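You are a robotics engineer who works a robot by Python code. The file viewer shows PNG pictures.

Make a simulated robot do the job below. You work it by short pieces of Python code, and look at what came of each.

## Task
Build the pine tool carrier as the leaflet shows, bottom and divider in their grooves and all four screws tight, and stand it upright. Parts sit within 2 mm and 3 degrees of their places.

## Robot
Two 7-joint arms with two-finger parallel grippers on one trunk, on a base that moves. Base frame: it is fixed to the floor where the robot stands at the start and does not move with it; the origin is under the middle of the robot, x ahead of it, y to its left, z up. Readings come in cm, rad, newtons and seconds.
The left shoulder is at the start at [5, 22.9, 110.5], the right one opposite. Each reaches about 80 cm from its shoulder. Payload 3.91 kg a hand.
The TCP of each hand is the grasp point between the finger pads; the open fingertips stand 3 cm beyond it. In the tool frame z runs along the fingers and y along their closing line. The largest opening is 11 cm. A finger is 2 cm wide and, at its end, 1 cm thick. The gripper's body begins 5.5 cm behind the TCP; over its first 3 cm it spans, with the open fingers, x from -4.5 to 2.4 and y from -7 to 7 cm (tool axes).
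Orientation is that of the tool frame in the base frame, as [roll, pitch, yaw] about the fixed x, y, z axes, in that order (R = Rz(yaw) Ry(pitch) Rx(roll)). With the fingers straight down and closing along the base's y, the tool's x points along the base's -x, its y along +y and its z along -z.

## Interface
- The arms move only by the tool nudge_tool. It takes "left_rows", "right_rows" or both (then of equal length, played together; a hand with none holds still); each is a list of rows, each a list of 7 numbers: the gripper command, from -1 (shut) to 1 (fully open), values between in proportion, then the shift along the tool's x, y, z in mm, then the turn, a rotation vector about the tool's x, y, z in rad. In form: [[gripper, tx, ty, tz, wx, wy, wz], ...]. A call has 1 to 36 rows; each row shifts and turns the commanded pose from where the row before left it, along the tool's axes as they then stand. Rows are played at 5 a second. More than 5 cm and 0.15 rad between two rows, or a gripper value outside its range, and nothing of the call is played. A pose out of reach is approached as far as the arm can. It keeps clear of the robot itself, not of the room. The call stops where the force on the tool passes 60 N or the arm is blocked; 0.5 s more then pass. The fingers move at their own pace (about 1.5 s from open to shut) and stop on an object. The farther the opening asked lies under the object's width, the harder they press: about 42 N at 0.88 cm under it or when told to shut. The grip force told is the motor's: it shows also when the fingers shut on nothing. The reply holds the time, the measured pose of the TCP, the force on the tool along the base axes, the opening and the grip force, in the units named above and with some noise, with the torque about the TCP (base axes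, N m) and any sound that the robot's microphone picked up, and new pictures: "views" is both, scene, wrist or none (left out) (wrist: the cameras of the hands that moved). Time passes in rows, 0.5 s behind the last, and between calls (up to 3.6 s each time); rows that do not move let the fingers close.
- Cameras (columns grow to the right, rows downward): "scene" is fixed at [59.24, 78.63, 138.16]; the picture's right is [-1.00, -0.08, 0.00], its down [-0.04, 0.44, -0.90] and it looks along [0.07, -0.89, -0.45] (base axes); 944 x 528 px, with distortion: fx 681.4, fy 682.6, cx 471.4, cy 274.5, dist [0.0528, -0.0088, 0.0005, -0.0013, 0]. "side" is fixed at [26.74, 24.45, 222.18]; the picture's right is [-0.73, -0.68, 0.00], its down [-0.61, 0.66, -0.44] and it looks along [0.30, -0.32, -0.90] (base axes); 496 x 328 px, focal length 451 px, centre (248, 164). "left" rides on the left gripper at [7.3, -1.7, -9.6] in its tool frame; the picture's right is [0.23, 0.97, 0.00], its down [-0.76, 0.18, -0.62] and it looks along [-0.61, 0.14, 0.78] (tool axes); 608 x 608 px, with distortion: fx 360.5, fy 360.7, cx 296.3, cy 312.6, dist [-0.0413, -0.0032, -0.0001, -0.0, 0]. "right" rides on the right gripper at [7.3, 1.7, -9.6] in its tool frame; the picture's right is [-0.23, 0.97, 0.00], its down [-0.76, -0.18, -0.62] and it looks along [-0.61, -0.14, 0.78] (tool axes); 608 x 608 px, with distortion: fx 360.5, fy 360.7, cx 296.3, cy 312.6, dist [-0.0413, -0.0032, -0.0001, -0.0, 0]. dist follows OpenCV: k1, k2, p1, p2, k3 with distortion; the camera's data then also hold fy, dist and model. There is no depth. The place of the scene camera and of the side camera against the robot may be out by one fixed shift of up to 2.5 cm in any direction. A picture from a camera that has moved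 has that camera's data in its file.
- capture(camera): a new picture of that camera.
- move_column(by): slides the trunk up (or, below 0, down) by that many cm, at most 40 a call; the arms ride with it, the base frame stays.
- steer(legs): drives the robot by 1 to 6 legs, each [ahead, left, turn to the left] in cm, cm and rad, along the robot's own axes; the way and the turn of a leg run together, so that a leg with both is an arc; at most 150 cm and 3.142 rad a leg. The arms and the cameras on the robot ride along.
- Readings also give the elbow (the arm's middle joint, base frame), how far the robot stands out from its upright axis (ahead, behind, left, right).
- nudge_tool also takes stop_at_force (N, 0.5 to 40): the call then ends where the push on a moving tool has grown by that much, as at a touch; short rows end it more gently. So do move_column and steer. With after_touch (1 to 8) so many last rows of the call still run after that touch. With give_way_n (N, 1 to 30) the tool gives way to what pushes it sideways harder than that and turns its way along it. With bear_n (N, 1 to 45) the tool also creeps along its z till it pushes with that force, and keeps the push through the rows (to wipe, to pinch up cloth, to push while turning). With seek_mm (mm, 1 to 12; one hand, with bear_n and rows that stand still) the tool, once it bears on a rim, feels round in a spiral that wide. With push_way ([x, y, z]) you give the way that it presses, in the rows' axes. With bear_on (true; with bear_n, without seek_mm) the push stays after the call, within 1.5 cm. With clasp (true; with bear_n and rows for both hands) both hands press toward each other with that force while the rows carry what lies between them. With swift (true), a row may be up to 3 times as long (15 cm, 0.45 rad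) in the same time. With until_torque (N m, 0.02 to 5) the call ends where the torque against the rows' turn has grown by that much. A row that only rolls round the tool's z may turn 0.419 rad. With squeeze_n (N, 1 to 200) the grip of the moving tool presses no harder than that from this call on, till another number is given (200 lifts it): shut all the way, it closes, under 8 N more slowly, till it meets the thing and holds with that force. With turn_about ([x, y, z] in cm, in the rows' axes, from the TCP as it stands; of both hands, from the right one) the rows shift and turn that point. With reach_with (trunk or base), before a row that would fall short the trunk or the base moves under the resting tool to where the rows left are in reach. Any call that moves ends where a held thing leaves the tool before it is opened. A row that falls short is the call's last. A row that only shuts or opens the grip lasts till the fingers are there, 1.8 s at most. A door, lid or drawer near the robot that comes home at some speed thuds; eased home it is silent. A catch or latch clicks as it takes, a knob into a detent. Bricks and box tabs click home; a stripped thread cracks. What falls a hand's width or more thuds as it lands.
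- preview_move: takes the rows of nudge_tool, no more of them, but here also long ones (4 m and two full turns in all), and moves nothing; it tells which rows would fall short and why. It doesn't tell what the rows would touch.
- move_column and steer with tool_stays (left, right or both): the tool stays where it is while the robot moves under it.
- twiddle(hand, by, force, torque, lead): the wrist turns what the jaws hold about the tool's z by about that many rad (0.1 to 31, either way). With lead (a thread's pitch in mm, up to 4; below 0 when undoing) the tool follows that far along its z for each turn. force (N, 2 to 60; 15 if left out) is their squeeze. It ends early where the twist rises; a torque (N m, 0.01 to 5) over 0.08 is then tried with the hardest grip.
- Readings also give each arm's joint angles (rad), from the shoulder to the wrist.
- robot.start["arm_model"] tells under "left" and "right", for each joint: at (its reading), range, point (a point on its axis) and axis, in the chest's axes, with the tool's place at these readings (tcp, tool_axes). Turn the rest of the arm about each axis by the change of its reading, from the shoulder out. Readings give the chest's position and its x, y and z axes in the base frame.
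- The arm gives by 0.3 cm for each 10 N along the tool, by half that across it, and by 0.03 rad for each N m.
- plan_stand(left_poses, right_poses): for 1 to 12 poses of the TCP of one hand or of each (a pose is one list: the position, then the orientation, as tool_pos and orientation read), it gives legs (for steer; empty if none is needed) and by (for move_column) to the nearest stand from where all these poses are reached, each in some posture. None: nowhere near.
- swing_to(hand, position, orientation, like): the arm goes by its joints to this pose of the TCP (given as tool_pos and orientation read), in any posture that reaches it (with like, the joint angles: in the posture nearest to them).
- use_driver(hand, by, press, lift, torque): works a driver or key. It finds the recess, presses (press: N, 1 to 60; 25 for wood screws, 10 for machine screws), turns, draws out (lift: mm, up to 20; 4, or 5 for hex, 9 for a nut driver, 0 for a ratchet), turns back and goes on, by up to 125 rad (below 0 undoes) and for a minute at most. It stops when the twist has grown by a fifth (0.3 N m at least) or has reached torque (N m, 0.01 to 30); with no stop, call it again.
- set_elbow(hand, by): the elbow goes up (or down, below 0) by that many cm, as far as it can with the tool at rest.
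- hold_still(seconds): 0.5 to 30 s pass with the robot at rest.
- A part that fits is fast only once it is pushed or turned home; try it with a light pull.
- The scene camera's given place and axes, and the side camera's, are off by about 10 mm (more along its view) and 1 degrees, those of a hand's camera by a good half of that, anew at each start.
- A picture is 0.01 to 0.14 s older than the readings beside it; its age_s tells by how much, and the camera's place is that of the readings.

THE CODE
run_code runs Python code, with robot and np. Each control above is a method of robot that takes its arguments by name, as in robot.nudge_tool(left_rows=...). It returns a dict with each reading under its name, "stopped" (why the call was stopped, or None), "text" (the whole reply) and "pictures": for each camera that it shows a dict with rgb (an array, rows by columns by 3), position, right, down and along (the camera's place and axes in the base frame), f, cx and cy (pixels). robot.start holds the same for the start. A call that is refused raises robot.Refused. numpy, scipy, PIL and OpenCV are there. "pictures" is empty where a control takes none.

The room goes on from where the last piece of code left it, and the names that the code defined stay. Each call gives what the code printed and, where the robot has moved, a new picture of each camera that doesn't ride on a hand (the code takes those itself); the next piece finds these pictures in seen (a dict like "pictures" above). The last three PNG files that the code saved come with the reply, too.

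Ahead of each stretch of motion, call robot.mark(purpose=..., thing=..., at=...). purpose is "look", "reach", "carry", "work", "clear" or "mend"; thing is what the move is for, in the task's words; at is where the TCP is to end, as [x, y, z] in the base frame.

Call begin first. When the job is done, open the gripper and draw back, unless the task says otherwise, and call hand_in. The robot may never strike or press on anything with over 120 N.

Request:
begin()

```text
The code runs in /workdir/runs/start0.
clock: 0.0
left_tool_pos: [40.79, -8.16, 108.17]
left_orientation: [-3.141, -0.002, -3.141]
left_force: [-0.2, -0.5, 0.4]
left_wrist_torque: [0.02, -0.02, -0.02]
left_width: 11.03
left_gripper_force: 0.0
left_joint angles: [1.674, -0.084, -1.134, 1.339, 1.578, -2.011, 1.449]
left_elbow: [35.48, 18.61, 114.55]
right_tool_pos: [28.83, -29.99, 116.75]
right_orientation: [-3.141, 0.0, 3.14]
right_force: [0.3, 0.6, 0.5]
right_wrist_torque: [0.0, 0.02, 0.0]
right_width: 11.0
right_gripper_force: 0.1
right_joint angles: [0.0, 2.126, 0.637, 2.035, -0.775, 1.787, -2.396]
right_elbow: [6.77, -48.95, 127.92]
trunk travel left (down, up): [-32.5, 17.8]
robot x, y, heading: [0.08, 0.03, 0.004]
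stands out: [45.3, 29.5, 29.5, 56.0]
chest position: [0.01, -0.05, 110.51]
chest axes: [[1.0, 0.0, 0.0], [0.0, 1.0, 0.0], [0.0, 0.0, 1.0]]
at 0 s; pictures: scene, side
```

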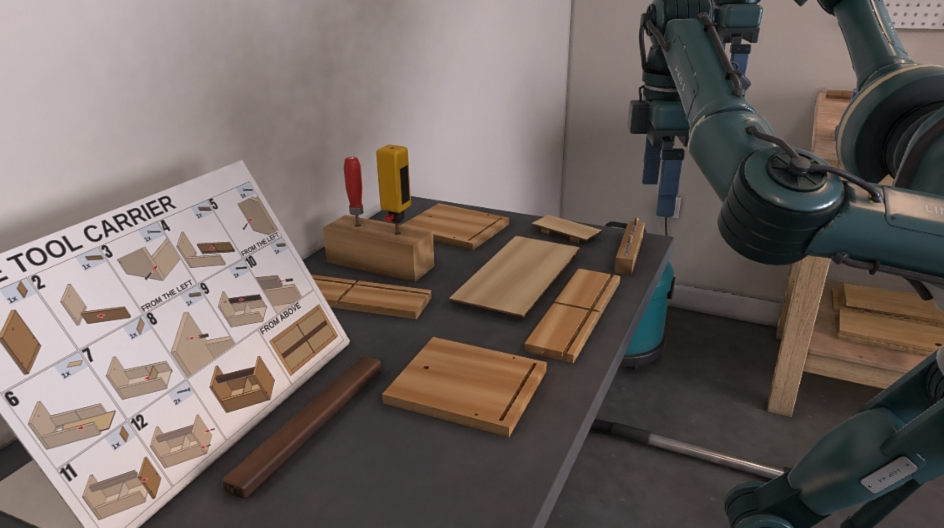

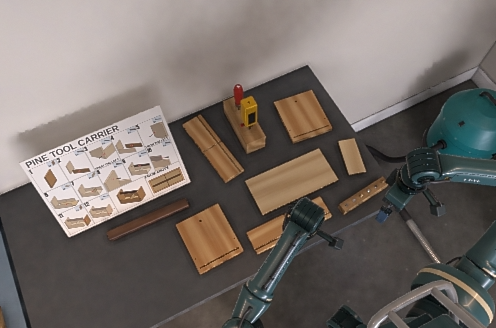

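```python
import cv2, os, json
from PIL import Image
print(robot.start.keys())
for k,v in robot.start.items():
    if k not in('pictures',): print(k, v)
for k,p in robot.start['pictures'].items():
    print(k,{a:(b if a!='rgb' else b.shape) for a,b in p.items()})
print([m for m in dir(robot) if not m.startswith('_')])
def save(rgb,name,scale=1,crop=None):
    a=rgb
    if crop: a=a[crop[1]:crop[3],crop[0]:crop[2]]
    a=cv2.resize(np.ascontiguousarray(a),None,fx=scale,fy=scale,interpolation=cv2.INTER_CUBIC)
    Image.fromarray(a).save(name)
sc=robot.start['pictures']['scene']['rgb']
save(sc,'a.png',3.5,(0,150,360,528))
L=robot.capture(camera='left'); R=robot.capture(camera='right')
print(L.keys())
save(L['pictures']['left']['rgb'],'l.png',1.5)
save(R['pictures']['right']['rgb'],'r.png',1.5)
```

```text
dict_keys(['stopped', 'text', 'clock', 'left_tool_pos', 'left_orientation', 'left_force', 'left_wrist_torque', 'left_width', 'left_gripper_force', 'left_joint angles', 'left_elbow', 'right_tool_pos', 'right_orientation', 'right_force', 'right_wrist_torque', 'right_width', 'right_gripper_force', 'right_joint angles', 'right_elbow', 'trunk travel left (down, up)', 'robot x, y, heading', 'stands out', 'chest position', 'chest axes', 'pictures', 'arm_model'])
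stopped None
text clock: 0.0
left_tool_pos: [40.79, -8.16, 108.17]
left_orientation: [-3.141, -0.002, -3.141]
left_force: [-0.2, -0.5, 0.4]
left_wrist_torque: [0.02, -0.02, -0.02]
left_width: 11.03
left_gripper_force: 0.0
left_joint angles: [1.674, -0.084, -1.134, 1.339, 1.578, -2.011, 1.449]
left_elbow: [35.48, 18.61, 114.55]
right_tool_pos: [28.83, -29.99, 116.75]
right_orientation: [-3.141, 0.0, 3.14]
right_force: [0.3, 0.6, 0.5]
right_wrist_torque: [0.0, 0.02, 0.0]
right_width: 11.0
right_gripper_force: 0.1
right_joint angles: [0.0, 2.126, 0.637, 2.035, -0.775, 1.787, -2.396]
right_elbow: [6.77, -48.95, 127.92]
trunk travel left (down, up): [-32.5, 17.8]
robot x, y, heading: [0.08, 0.03, 0.004]
stands out: [45.3, 29.5, 29.5, 56.0]
chest position: [0.01, -0.05, 110.51]
chest axes: [[1.0, 0.0, 0.0], [0.0, 1.0, 0.0], [0.0, 0.0, 1.0]]
clock 0.0
left_tool_pos [40.79, -8.16, 108.17]
left_orientation [-3.141, -0.002, -3.141]
left_force [-0.2, -0.5, 0.4]
left_wrist_torque [0.02, -0.02, -0.02]
left_width 11.03
left_gripper_force 0.0
left_joint angles [1.674, -0.084, -1.134, 1.339, 1.578, -2.011, 1.449]
left_elbow [35.48, 18.61, 114.55]
right_tool_pos [28.83, -29.99, 116.75]
right_orientation [-3.141, 0.0, 3.14]
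right_force [0.3, 0.6, 0.5]
right_wrist_torque [0.0, 0.02, 0.0]
right_width 11.0
right_gripper_force 0.1
right_joint angles [0.0, 2.126, 0.637, 2.035, -0.775, 1.787, -2.396]
right_elbow [6.77, -48.95, 127.92]
trunk travel left (down, up) [-32.5, 17.8]
robot x, y, heading [0.08, 0.03, 0.004]
stands out [45.3, 29.5, 29.5, 56.0]
chest position [0.01, -0.05, 110.51]
chest axes [[1.0, 0.0, 0.0], [0.0, 1.0, 0.0], [0.0, 0.0, 1.0]]
arm_model {'left': {'at': [1.67377, -0.08412, -1.13499, 1.33954, 1.57708, -2.0101, 1.4481], 'range': [[-1.15192, 2.96706], [-0.40143, 2.56563], [-2.56563, 2.56563], [0.03491, 2.51327], [-2.86234, 2.86234], [-2.00713, 2.00713], [-3.00197, 3.00197]], 'point': [[5.0, 16.46, 0.0], [5.0, 22.9, 0.0], [14.22, 22.12, 0.95], [35.49, 18.49, 4.0], [38.54, 10.11, 8.08], [40.81, -8.22, 16.74], [40.81, -8.21, 11.24]], 'axis': [[0.0, -1.0, 0.0], [-0.1027, 0.0, 0.9947], [-0.9912, 0.084, -0.1024], [0.0579, -0.4206, -0.9054], [-0.1113, 0.8985, -0.4245], [-0.9924, -0.1227, 0.0005], [0.0006, -0.0007, 1.0]], 'slides': [False, False, False, False, False, False, False], 'tcp': [40.8, -8.2, -2.26], 'tool_axes': [[-1.0, -0.0003, 0.0006], [-0.0003, 1.0, 0.0007], [-0.0006, 0.0007, -1.0]]}, 'right': {'at': [0.00052, 2.12546, 0.63739, 2.03575, -0.77475, 1.78809, -2.39634], 'range': [[-1.15192, 2.96706], [-0.40143, 2.56563], [-2.56563, 2.56563], [0.03491, 2.51327], [-2.86234, 2.86234], [-2.00713, 2.00713], [-3.00197, 3.00197]], 'point': [[5.0, -16.46, 0.0], [5.0, -22.9, 0.0], [5.0, -30.81, 4.9], [6.6, -48.62, 17.34], [14.21, -43.51, 20.81], [28.87, -30.02, 25.23], [28.87, -30.02, 19.73]], 'axis': [[0.0, -1.0, 0.0], [-1.0, 0.0, -0.0005], [-0.0003, -0.8501, 0.5267], [-0.5954, 0.4233, 0.6829], [0.7182, 0.6613, 0.2163], [-0.6773, 0.7357, -0.0002], [0.0007, 0.0004, -1.0]], 'slides': [False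, False, False, False, False, False, False], 'tcp': [28.88, -30.02, 6.23], 'tool_axes': [[-1.0, 0.0011, -0.0007], [0.0011, 1.0, 0.0004], [0.0007, 0.0004, -1.0]]}}
scene {'position': array([ 59.24,  78.63, 138.16]), 'right': array([-0.9966, -0.0829,  0.    ]), 'down': array([-0.037 ,  0.4442, -0.8952]), 'along': array([ 0.0742, -0.8921, -0.4457]), 'f': 681.4, 'cx': 471.4, 'cy': 274.5, 'fy': 682.6, 'dist': array([ 0.0528, -0.0088,  0.0005, -0.0013,  0.    ]), 'model': 'radial', 'age_s': 0.067, 'rgb': (528, 944, 3)}
right {'position': array([ 21.71, -28.14, 126.38]), 'right': array([0.2278, 0.9737, 0.0019]), 'down': array([ 0.7603, -0.1791,  0.6243]), 'along': array([ 0.6083, -0.1408, -0.7811]), 'f': 360.5, 'cx': 296.3, 'cy': 312.6, 'fy': 360.7, 'dist': array([-0.0413, -0.0032, -0.0001, -0.    ,  0.    ]), 'model': 'radial', 'age_s': 0.077, 'rgb': (608, 608, 3)}
left {'position': array([ 33.5 ,  -9.92, 117.82]), 'right': array([-2.271e-01,  9.739e-01, -2.000e-04]), 'down': array([0.7621, 0.1779, 0.6225]), 'along': array([ 0.6063,  0.1413, -0.7826]), 'f': 360.5, 'cx': 296.3, 'cy': 312.6, 'fy': 360.7, 'dist': array([-0.0413, -0.0032, -0.0001, -0.    ,  0.    ]), 'model': 'radial', 'age_s': 0.074, 'rgb': (608, 608, 3)}
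side {'position': array([ 26.74,  24.45, 222.18]), 'right': array([-0.7306, -0.6828,  0.    ]), 'down': array([-0.6134,  0.6563, -0.4393]), 'along': array([ 0.3   , -0.321 , -0.8983]), 'f': 450.6, 'cx': 248.0, 'cy': 164.0, 'age_s': 0.084, 'rgb': (328, 496, 3)}
['Refused', 'start']
dict_keys(['stopped', 'text', 'taken', 'pictures'])
at 0 s; pictures: a.png, l.png, r.png
```

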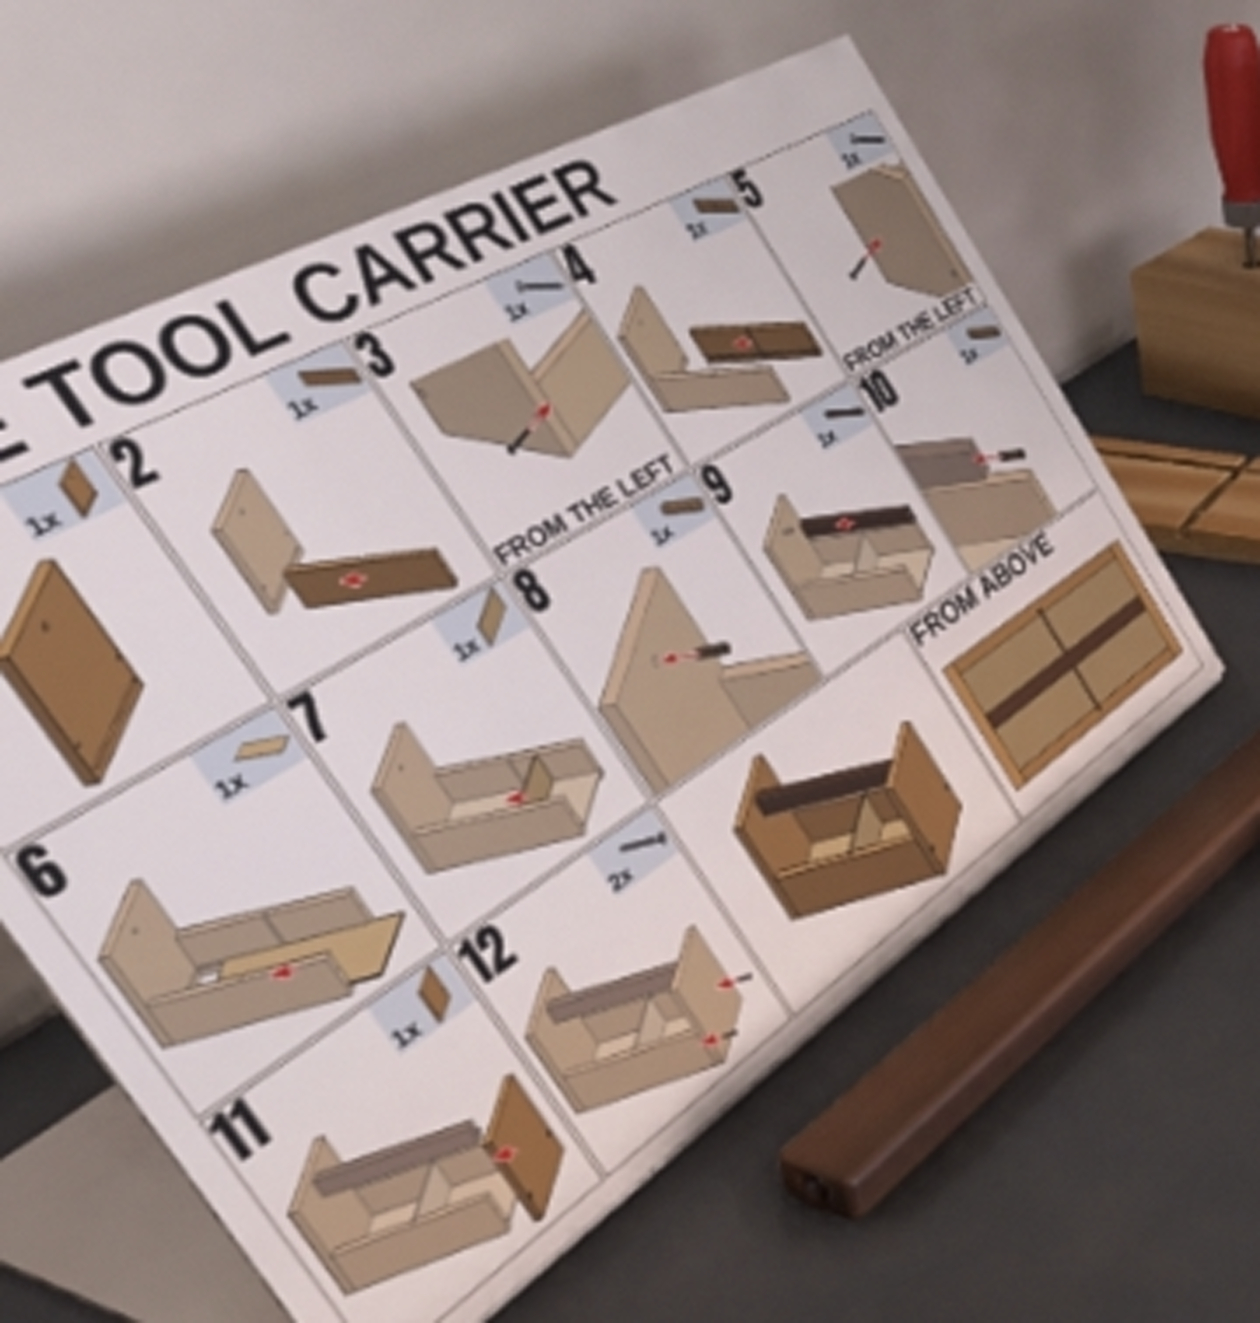

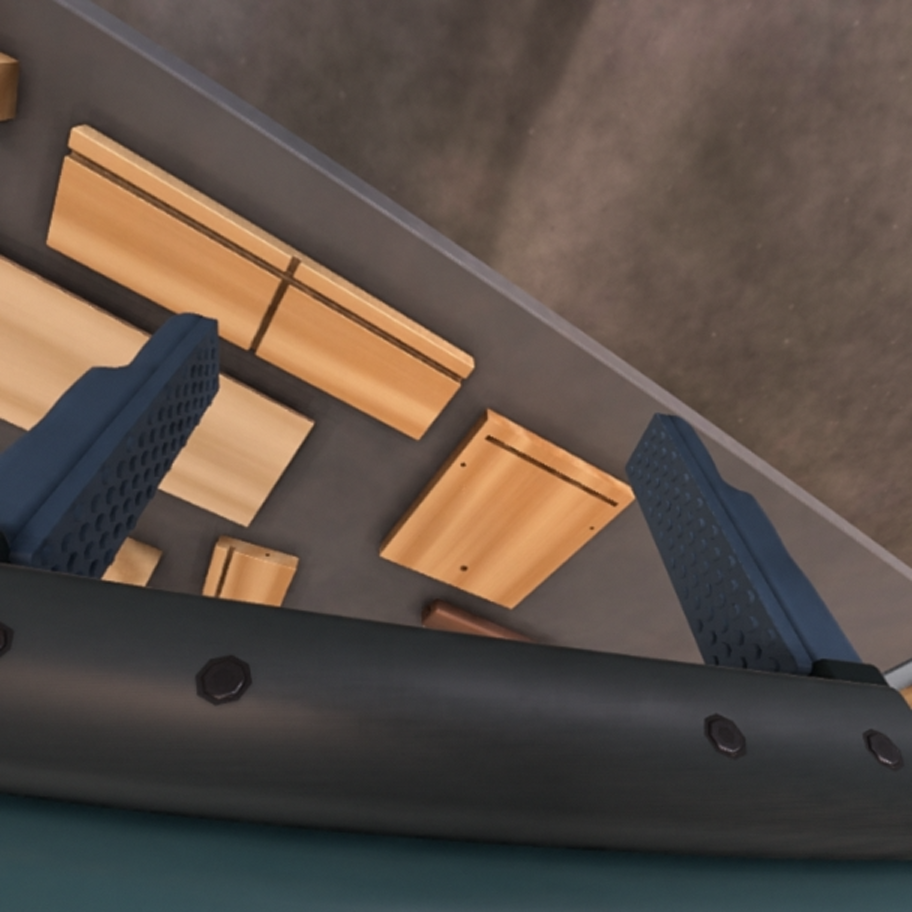

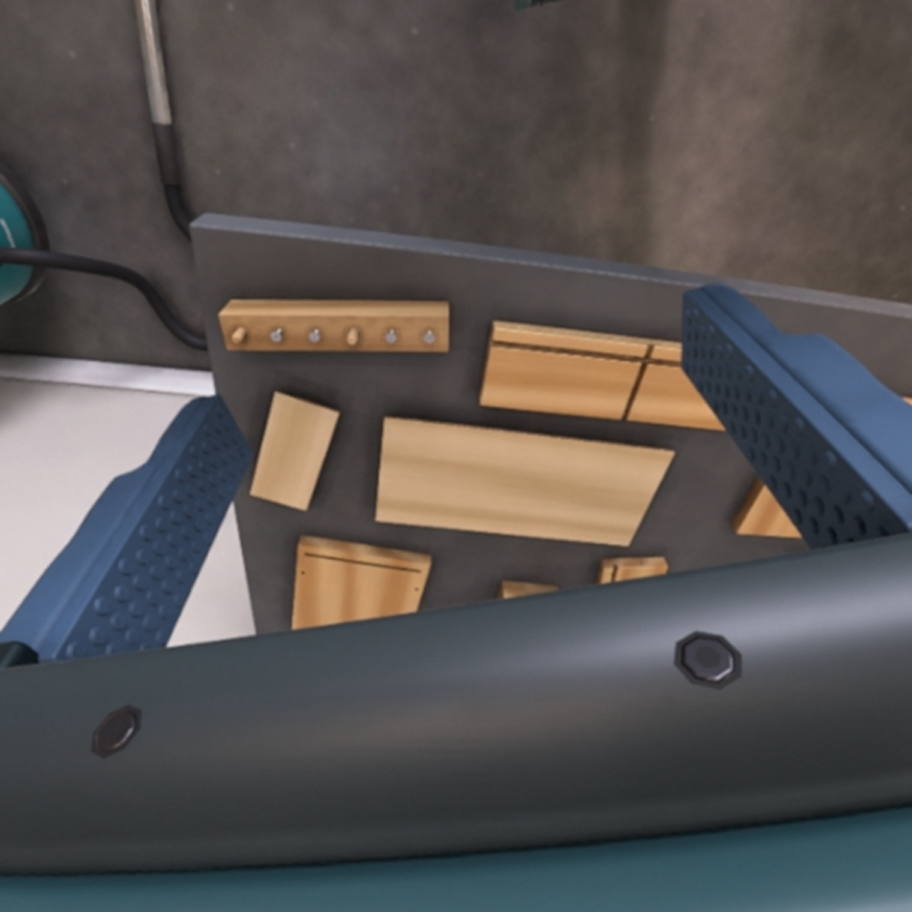

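```python
def cap(c,n=1):
    ps=[robot.capture(camera=c)['pictures'][c] for i in range(n)]
    p=dict(ps[-1]); 
    p['f32']=np.mean([q['rgb'].astype(np.float32) for q in ps],0)
    p['rgb']=np.clip(p['f32']+.5,0,255).astype(np.uint8)
    return p
S0=cap('scene',8); D0=cap('side',8); L0=cap('left',6); R0=cap('right',6)
sc=S0['rgb']
# leaflet rectification
src=np.float32([[0,254],[243,160],[350,342],[140,527]])
src=np.float32([[27,277],[249,182],[341,336],[92,520]])
save(sc,'a.png',5,(0,150,300,400))
save(sc,'b.png',5,(0,320,300,528))
save(sc,'c.png',3,(290,130,690,450))
```

```text
at 0 s; pictures: a.png, b.png, c.png
```

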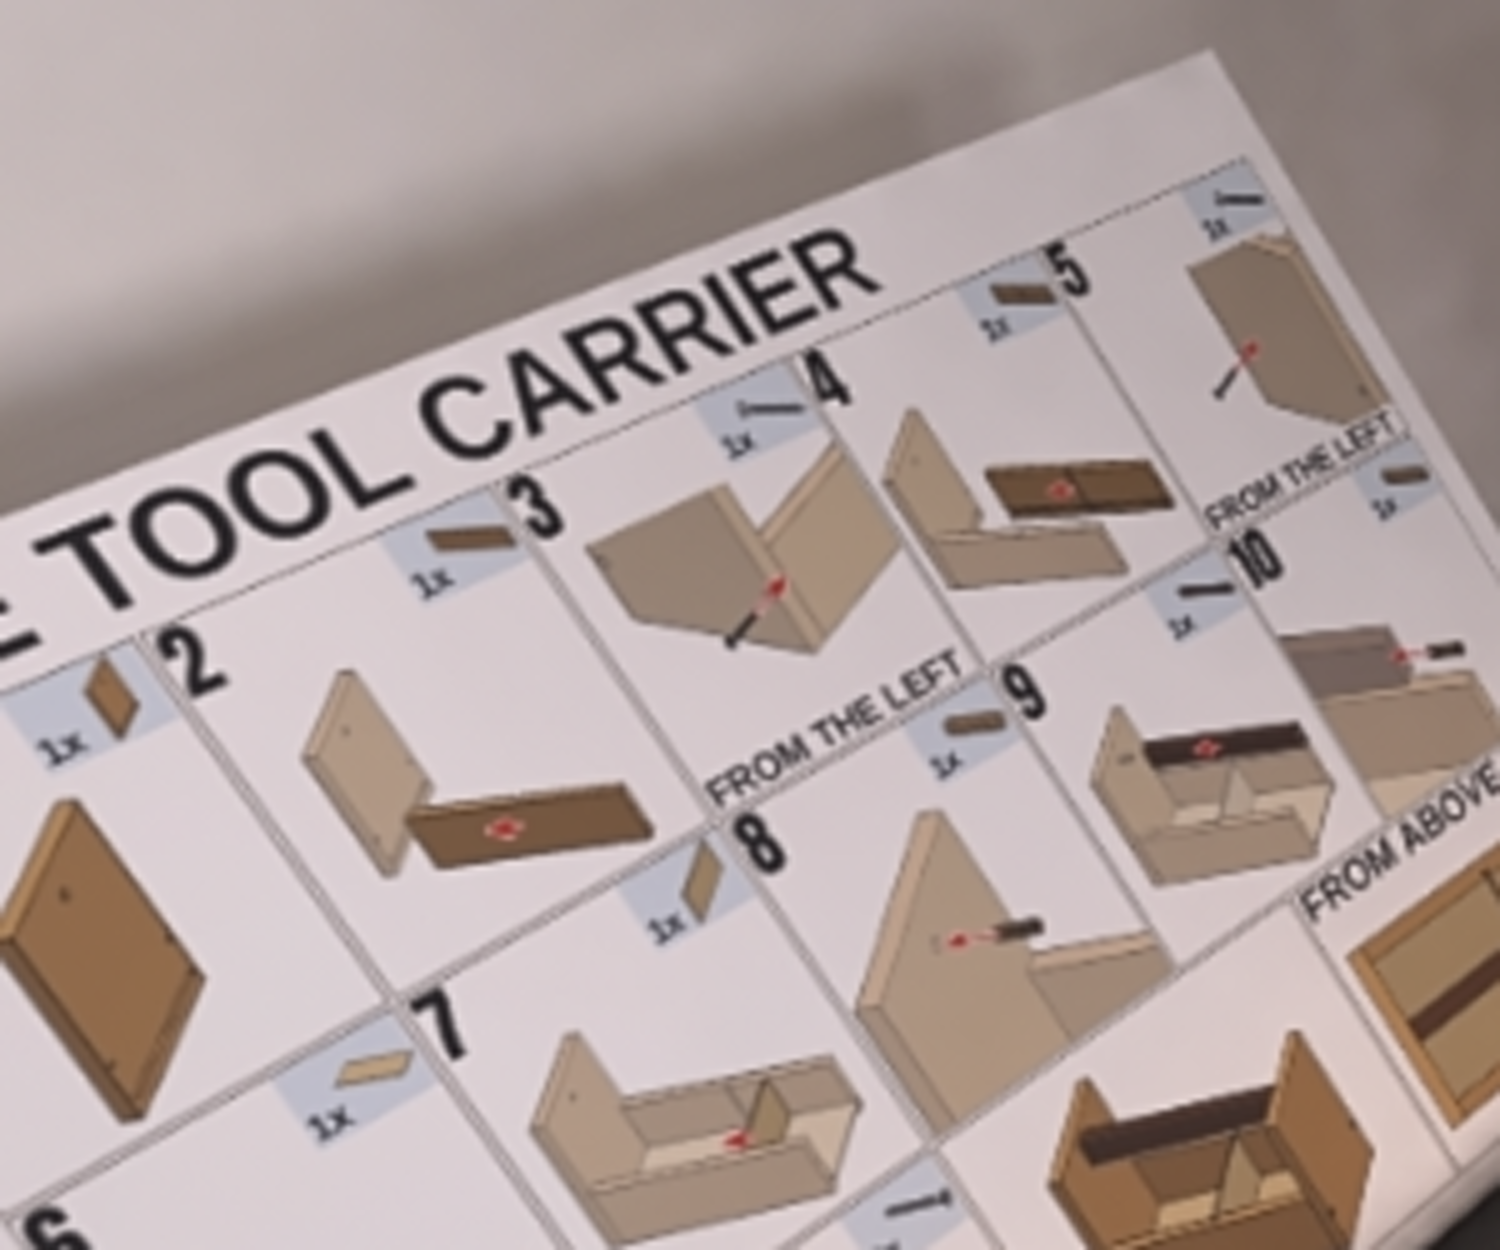

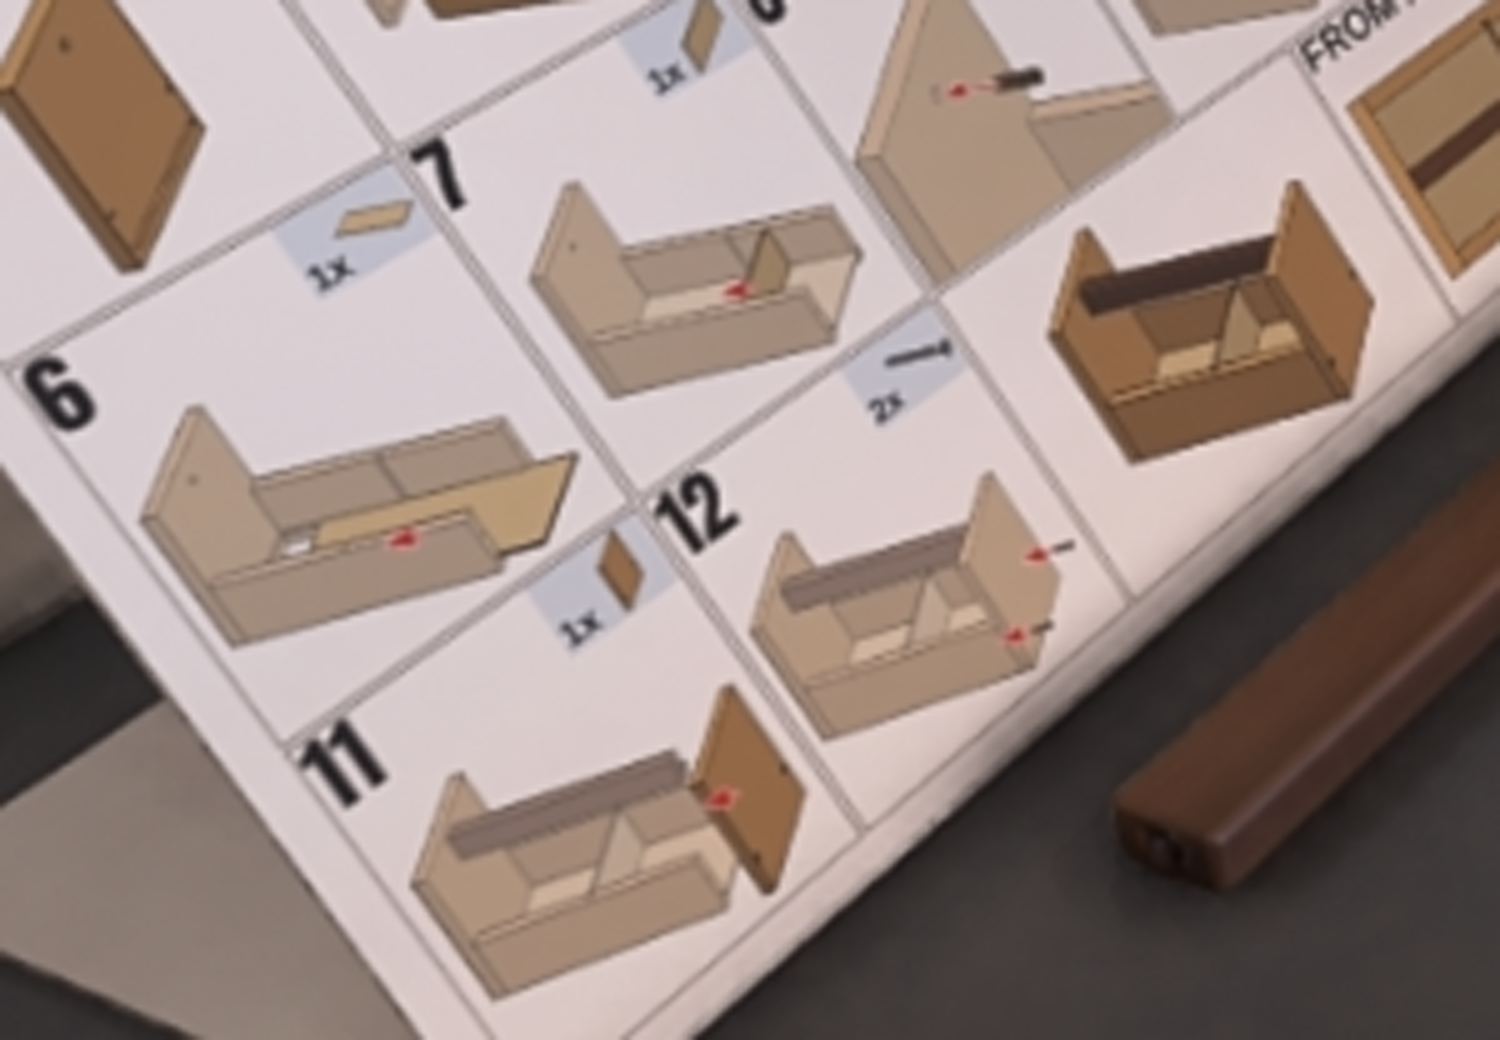

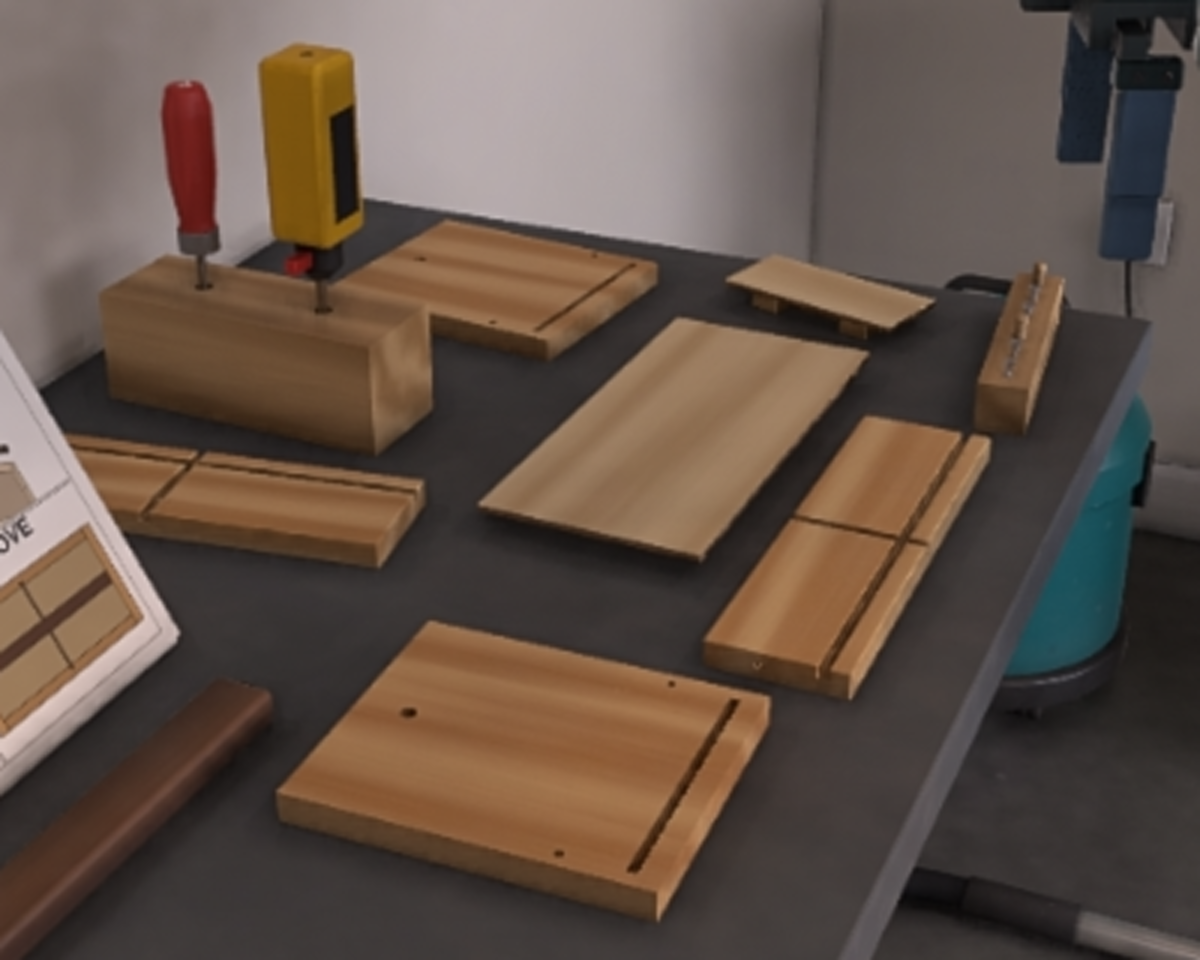

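```python
def undist(p,uv):
    uv=np.array(uv,float).reshape(-1,1,2)
    K=np.array([[p['f'],0,p['cx']],[0,p.get('fy',p['f']),p['cy']],[0,0,1]])
    d=np.array(p.get('dist',np.zeros(5)),float)
    return cv2.undistortPointsIter(uv,K,d,None,None,(3,50,1e-9)).reshape(-1,2)
def Rc(p):
    M=np.array([p['right'],p['down'],p['along']],float)
    u,s,vt=np.linalg.svd(M); return u@vt
def ray(p,uv):
    n=undist(p,uv); d=np.c_[n,np.ones(len(n))]@Rc(p)
    return d/np.linalg.norm(d,axis=1,keepdims=True)
def proj(p,X):
    X=np.array(X,float).reshape(-1,3)
    c=(X-p['position'])@Rc(p).T
    x=c[:,0]/c[:,2]; y=c[:,1]/c[:,2]; r2=x*x+y*y
    k1,k2,p1,p2,k3=p.get('dist',np.zeros(5))
    g=1+k1*r2+k2*r2**2+k3*r2**3
    xd=x*g+2*p1*x*y+p2*(r2+2*x*x); yd=y*g+p1*(r2+2*y*y)+2*p2*x*y
    return np.c_[p['f']*xd+p['cx'],p.get('fy',p['f'])*yd+p['cy']]
def onz(p,uv,z):
    d=ray(p,uv); t=(z-p['position'][2])/d[:,2]
    return p['position']+d*t[:,None]
def tri(obs):
    A=np.zeros((3,3)); b=np.zeros(3)
    for p,uv in obs:
        d=ray(p,uv)[0]; M=np.eye(3)-np.outer(d,d); A+=M; b+=M@p['position']
    X=np.linalg.solve(A,b)
    return X,[np.round(proj(p,X)[0]-uv,1) for p,uv in obs]
np.set_printoptions(precision=3,suppress=True,linewidth=150)
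# leaflet homography from cell grid: corners of cell 2..(5,10)
src=np.float32([[28.5,276.5],[249.4,181.3],[282,237.5],[78.5,351]])
dst=np.float32([[330,60],[1530,60],[1530,360],[330,360]])
H=cv2.getPerspectiveTransform(src,dst)
w=cv2.warpPerspective(S0['f32'],H,(1600,1020),flags=cv2.INTER_LANCZOS4)
w=w+1.0*(w-cv2.GaussianBlur(w,(0,0),3))
Image.fromarray(np.clip(w,0,255).astype(np.uint8)).save('a.png')
save(L0['rgb'],'l.png',3.5,(0,60,440,440))
save(R0['rgb'],'r.png',3.5,(110,130,540,440))
```

```text
at 0 s; pictures: a.png, l.png, r.png
```

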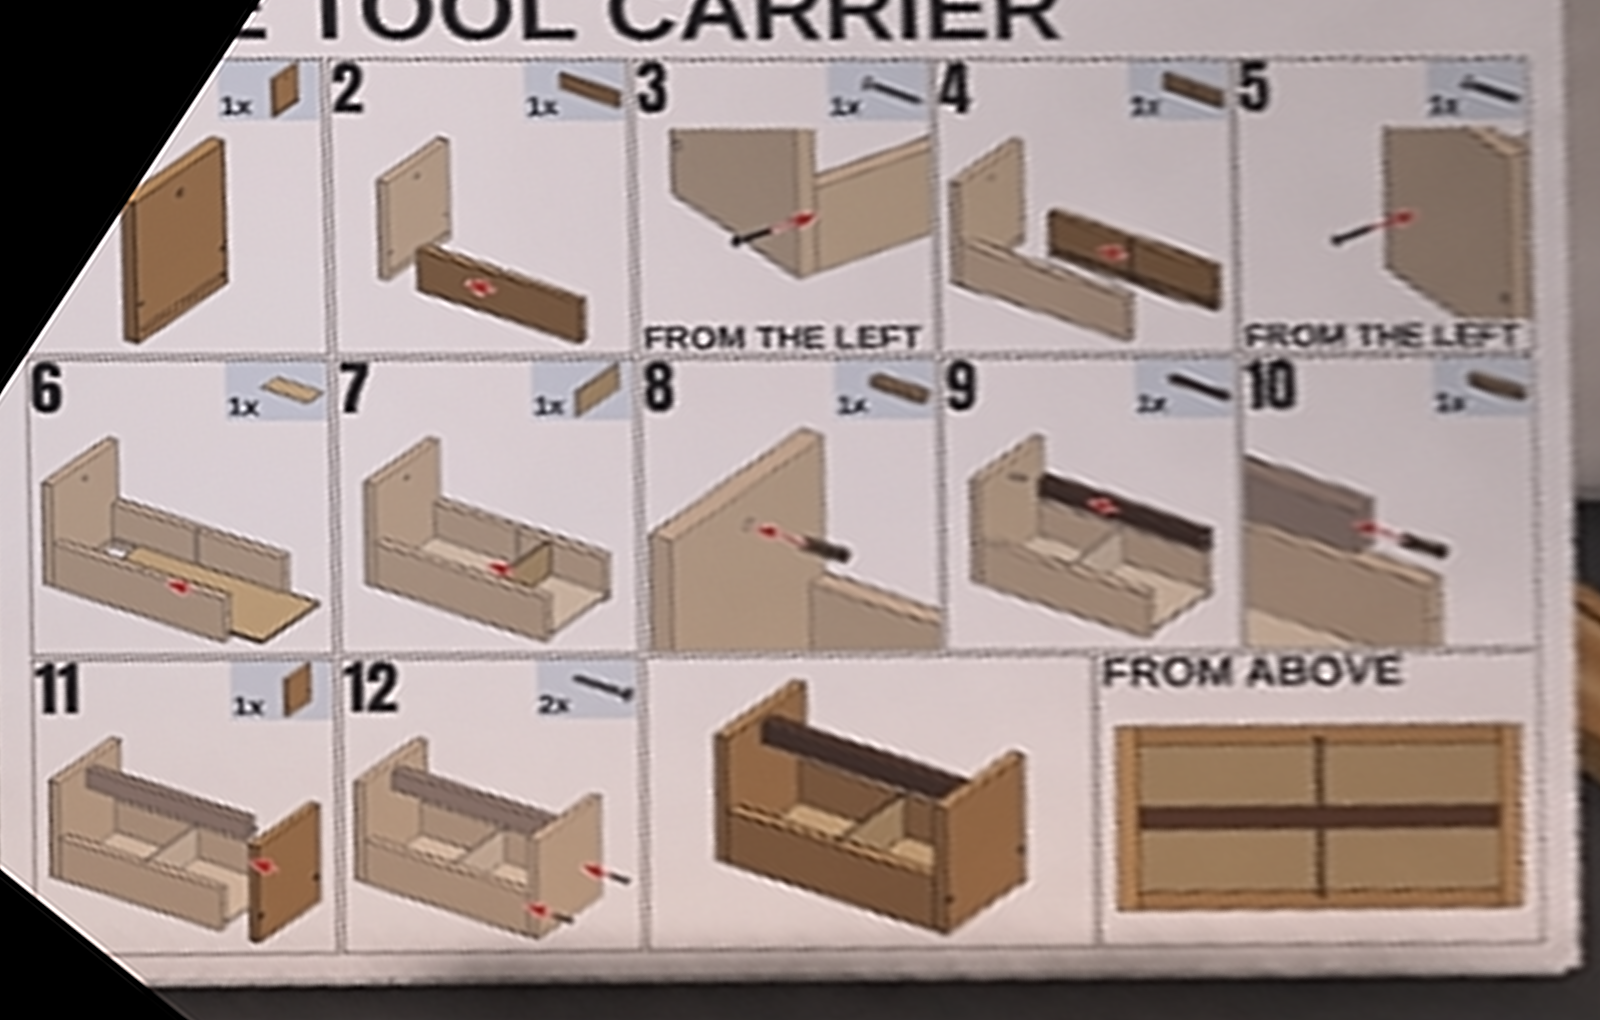

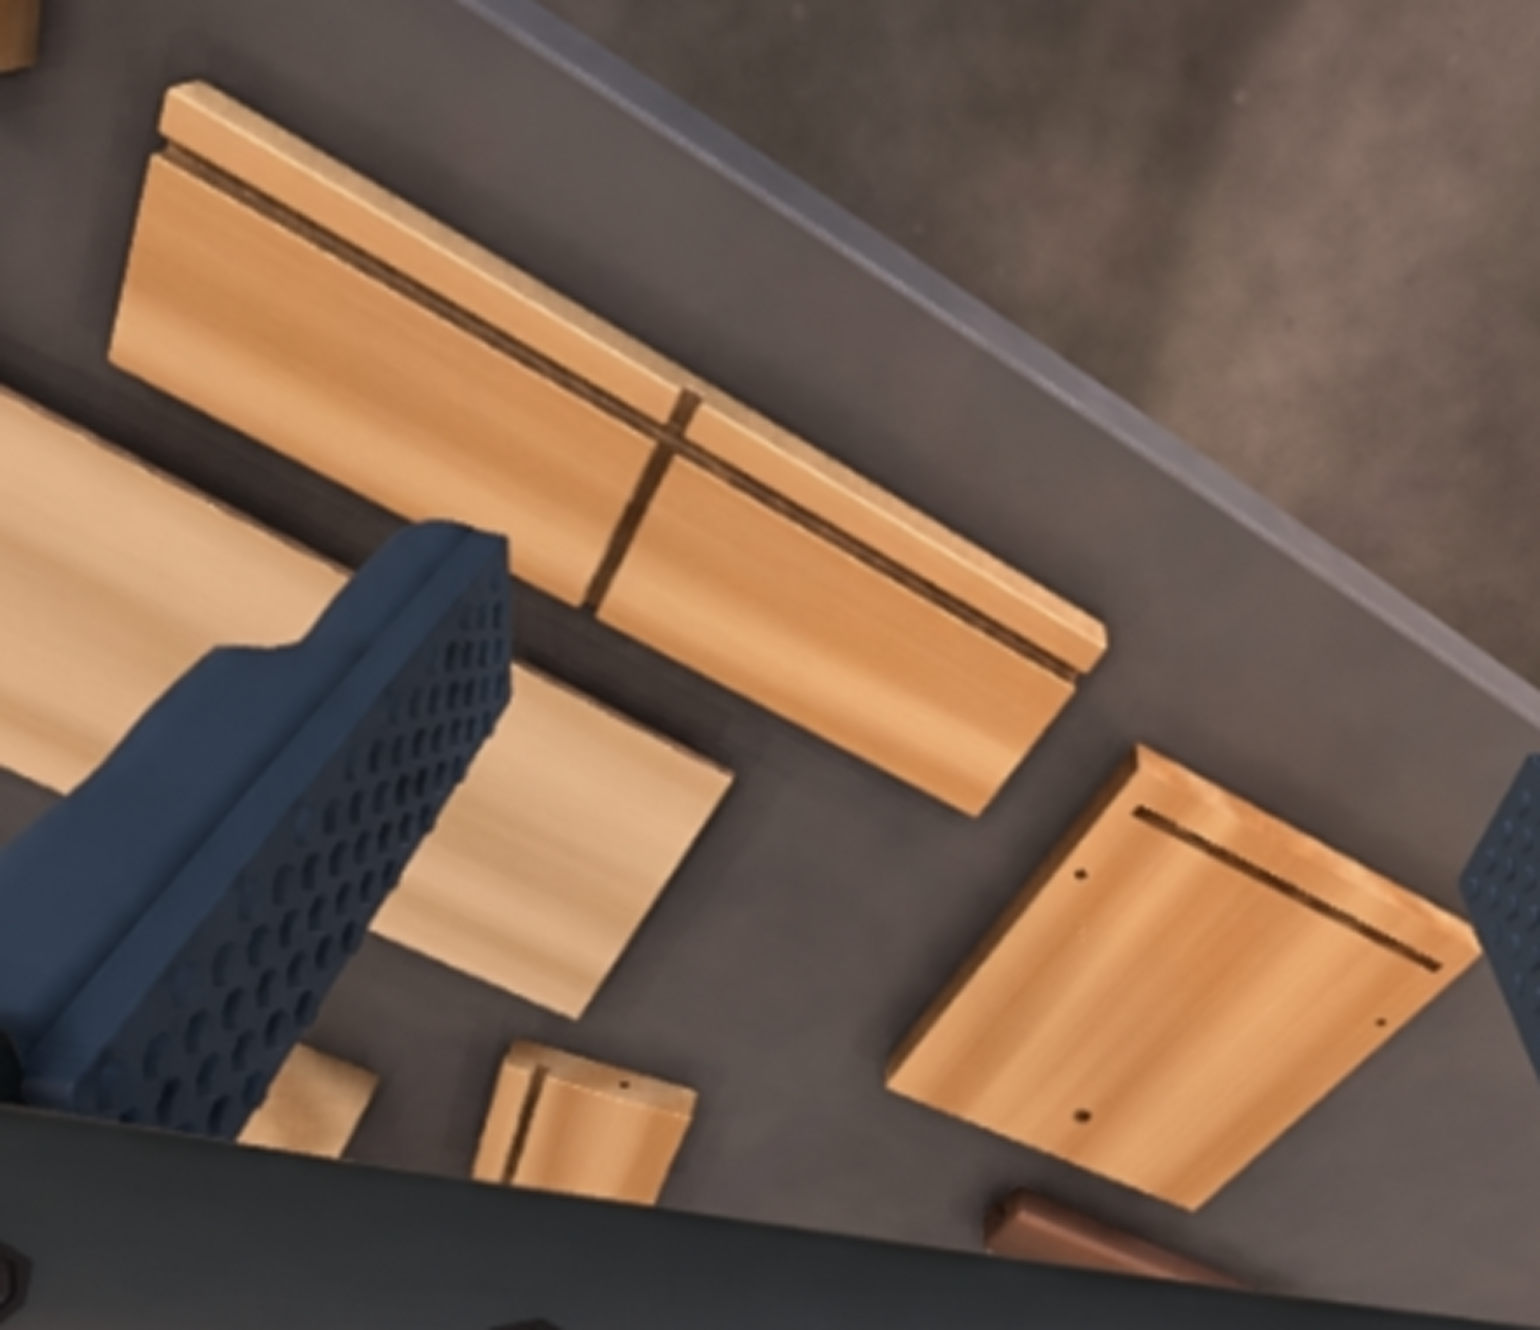

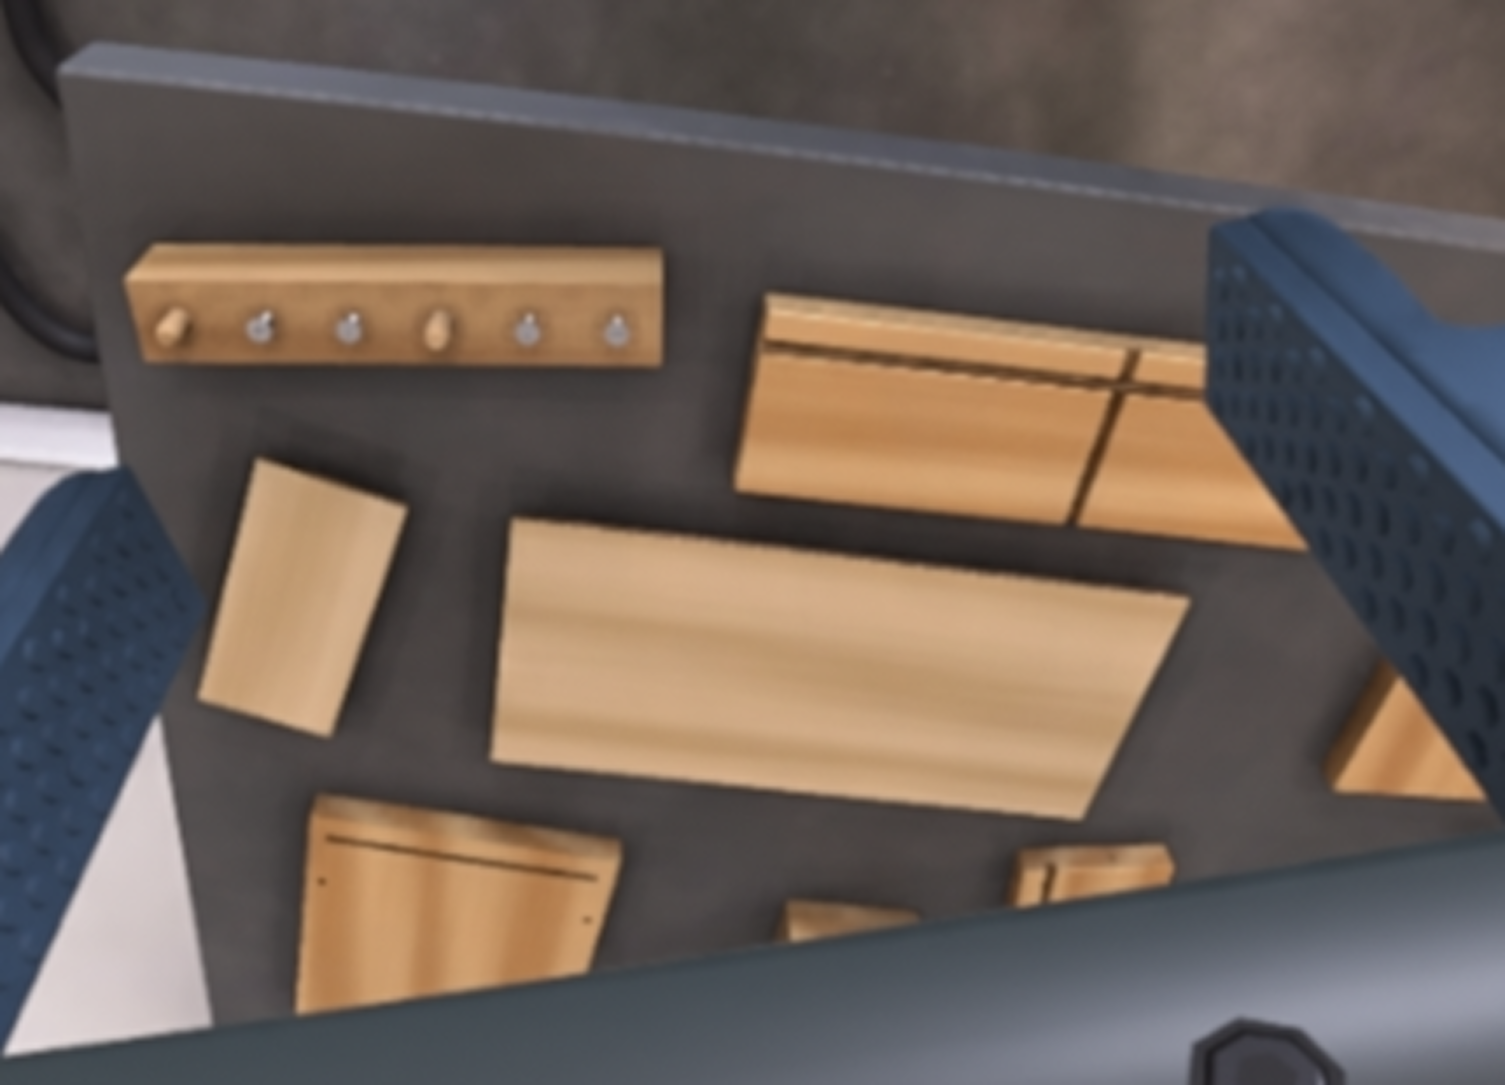

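```python
def px(u,v,s,o): return np.array([(u+.5)/s-.5+o[0],(v+.5)/s-.5+o[1]])
sS=lambda u,v:px(u,v,3,(290,130)); sL=lambda u,v:px(u,v,3.5,(0,60)); sR=lambda u,v:px(u,v,3.5,(110,130))
C={
's1_a':dict(S=sS(990,437),L=sL(167,92),R=sR(767,307)),
's1_b':dict(S=sS(867,415),L=sL(108,358),R=sR(735,490)),
's1_c':dict(S=sS(703,642),L=sL(975,818)),
's1_d':dict(S=sS(852,675),L=sL(1107,645)),
'eA_a':dict(S=sS(769,698),L=sL(1137,768)),
'eA_b':dict(S=sS(660,893),L=sL(1478,955)),
'eA_c':dict(S=sS(277,795),L=sL(1194,1212)),
'eA_d':dict(S=sS(430,620),L=sL(888,1086),R=sR(1335,792)),
'eA_dw':dict(S=sS(408,712),L=sL(1082,1116)),
'eA_h1':dict(S=sS(671,684),L=sL(1080,874)),
'eA_h2':dict(S=sS(559,853),L=sL(1381,1022)),
'b_a':dict(S=sS(868,351),R=sR(512,519)),
'b_b':dict(S=sS(679,317),R=sR(492,760)),
'b_c':dict(S=sS(479,504),L=sL(578,1020),R=sR(1083,820)),
'b_d':dict(S=sS(702,555),L=sL(734,777),R=sR(1190,600)),
'd_a':dict(S=sS(936,300),R=sR(257,458)),
'd_b':dict(S=sS(889,328),R=sR(407,508)),
'd_c':dict(S=sS(726,279),R=sR(330,738)),
'd_d':dict(S=sS(773,254),R=sR(198,697)),
'eB_h1':dict(S=sS(595,255),R=sR(322,881)),
'eB_h2':dict(S=sS(493,322),R=sR(587,919)),
'tab':dict(S=sS(1149,321),R=sR(60,70)),
}
cams=dict(S=S0,L=L0,R=R0,D=D0)
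for k,o in C.items():
    X,e=tri([(cams[c],uv) for c,uv in o.items()]); print(k,X,e)
save(D0['rgb'],'a.png',5,(90,60,400,290))
save(S0['rgb'],'b.png',7,(300,130,480,310))
```

```text
s1_a [ 41.335 -28.732  84.842] [array([6.2, 3.3]), array([-0. ,  4.7]), array([-1.6,  7. ])]
s1_b [ 48.294 -31.317  84.683] [array([5.5, 3.4]), array([1.1, 6.6]), array([-2.2,  4.5])]
s1_c [58.094 -6.672 84.091] [array([3.3, 2.9]), array([-2.8,  4.8])]
s1_d [50.906 -4.129 84.301] [array([4.2, 2.6]), array([-3.4,  5.7])]
eA_a [54.923 -2.018 84.171] [array([3.7, 2.7]), array([-2.9,  4.9])]
eA_b [59.687 12.241 84.104] [array([3.1, 2.3]), array([-2.1,  3.1])]
eA_c [76.634  6.908 83.891] [array([2.3, 2.9]), array([-1.5,  2.9])]
eA_d [71.311 -6.76  84.423] [array([5., 4.]), array([2.9, 5.1]), array([-4.5,  2.3])]
eA_dw [71.696  0.492 84.01 ] [array([3. , 3.5]), array([-2.1,  4. ])]
eA_h1 [59.542 -2.725 84.161] [array([3.5, 3. ]), array([-2.7,  4.7])]
eA_h2 [63.873 10.169 84.069] [array([3.8, 3.3]), array([-2.4,  4. ])]
b_a [ 47.961 -40.089  84.851] [array([4. , 3.5]), array([-0.9,  7.1])]
b_b [ 60.226 -44.848  84.768] [array([2.4, 3.1]), array([-0.7,  4.7])]
b_c [ 70.236 -18.685  84.56 ] [array([4.4, 3.5]), array([3. , 5.2]), array([-3.9,  2.3])]
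b_d [ 57.838 -13.967  84.637] [array([5.9, 3.7]), array([2.2, 5.6]), array([-4. ,  3.8])]
d_a [ 42.988 -48.777  84.894] [array([3.8, 3.1]), array([-0.7,  7.3])]
d_b [ 46.445 -43.941  84.853] [array([3.6, 3.2]), array([-0.8,  6.7])]
d_c [ 57.185 -51.629  84.797] [array([2.3, 2.9]), array([-0.8,  4.8])]
d_d [ 53.793 -56.636  84.657] [array([2.8, 3.4]), array([-1. ,  5.8])]
eB_h1 [ 66.518 -55.976  84.553] [array([1.8, 2.8]), array([-0.7,  4. ])]
eB_h2 [ 72.461 -43.589  84.545] [array([1.9, 2.9]), array([-0.5,  3.8])]
tab [ 28.641 -49.564  83.736] [array([5. , 2.2]), array([0.4, 9.8])]
at 0 s; pictures: a.png, b.png
```

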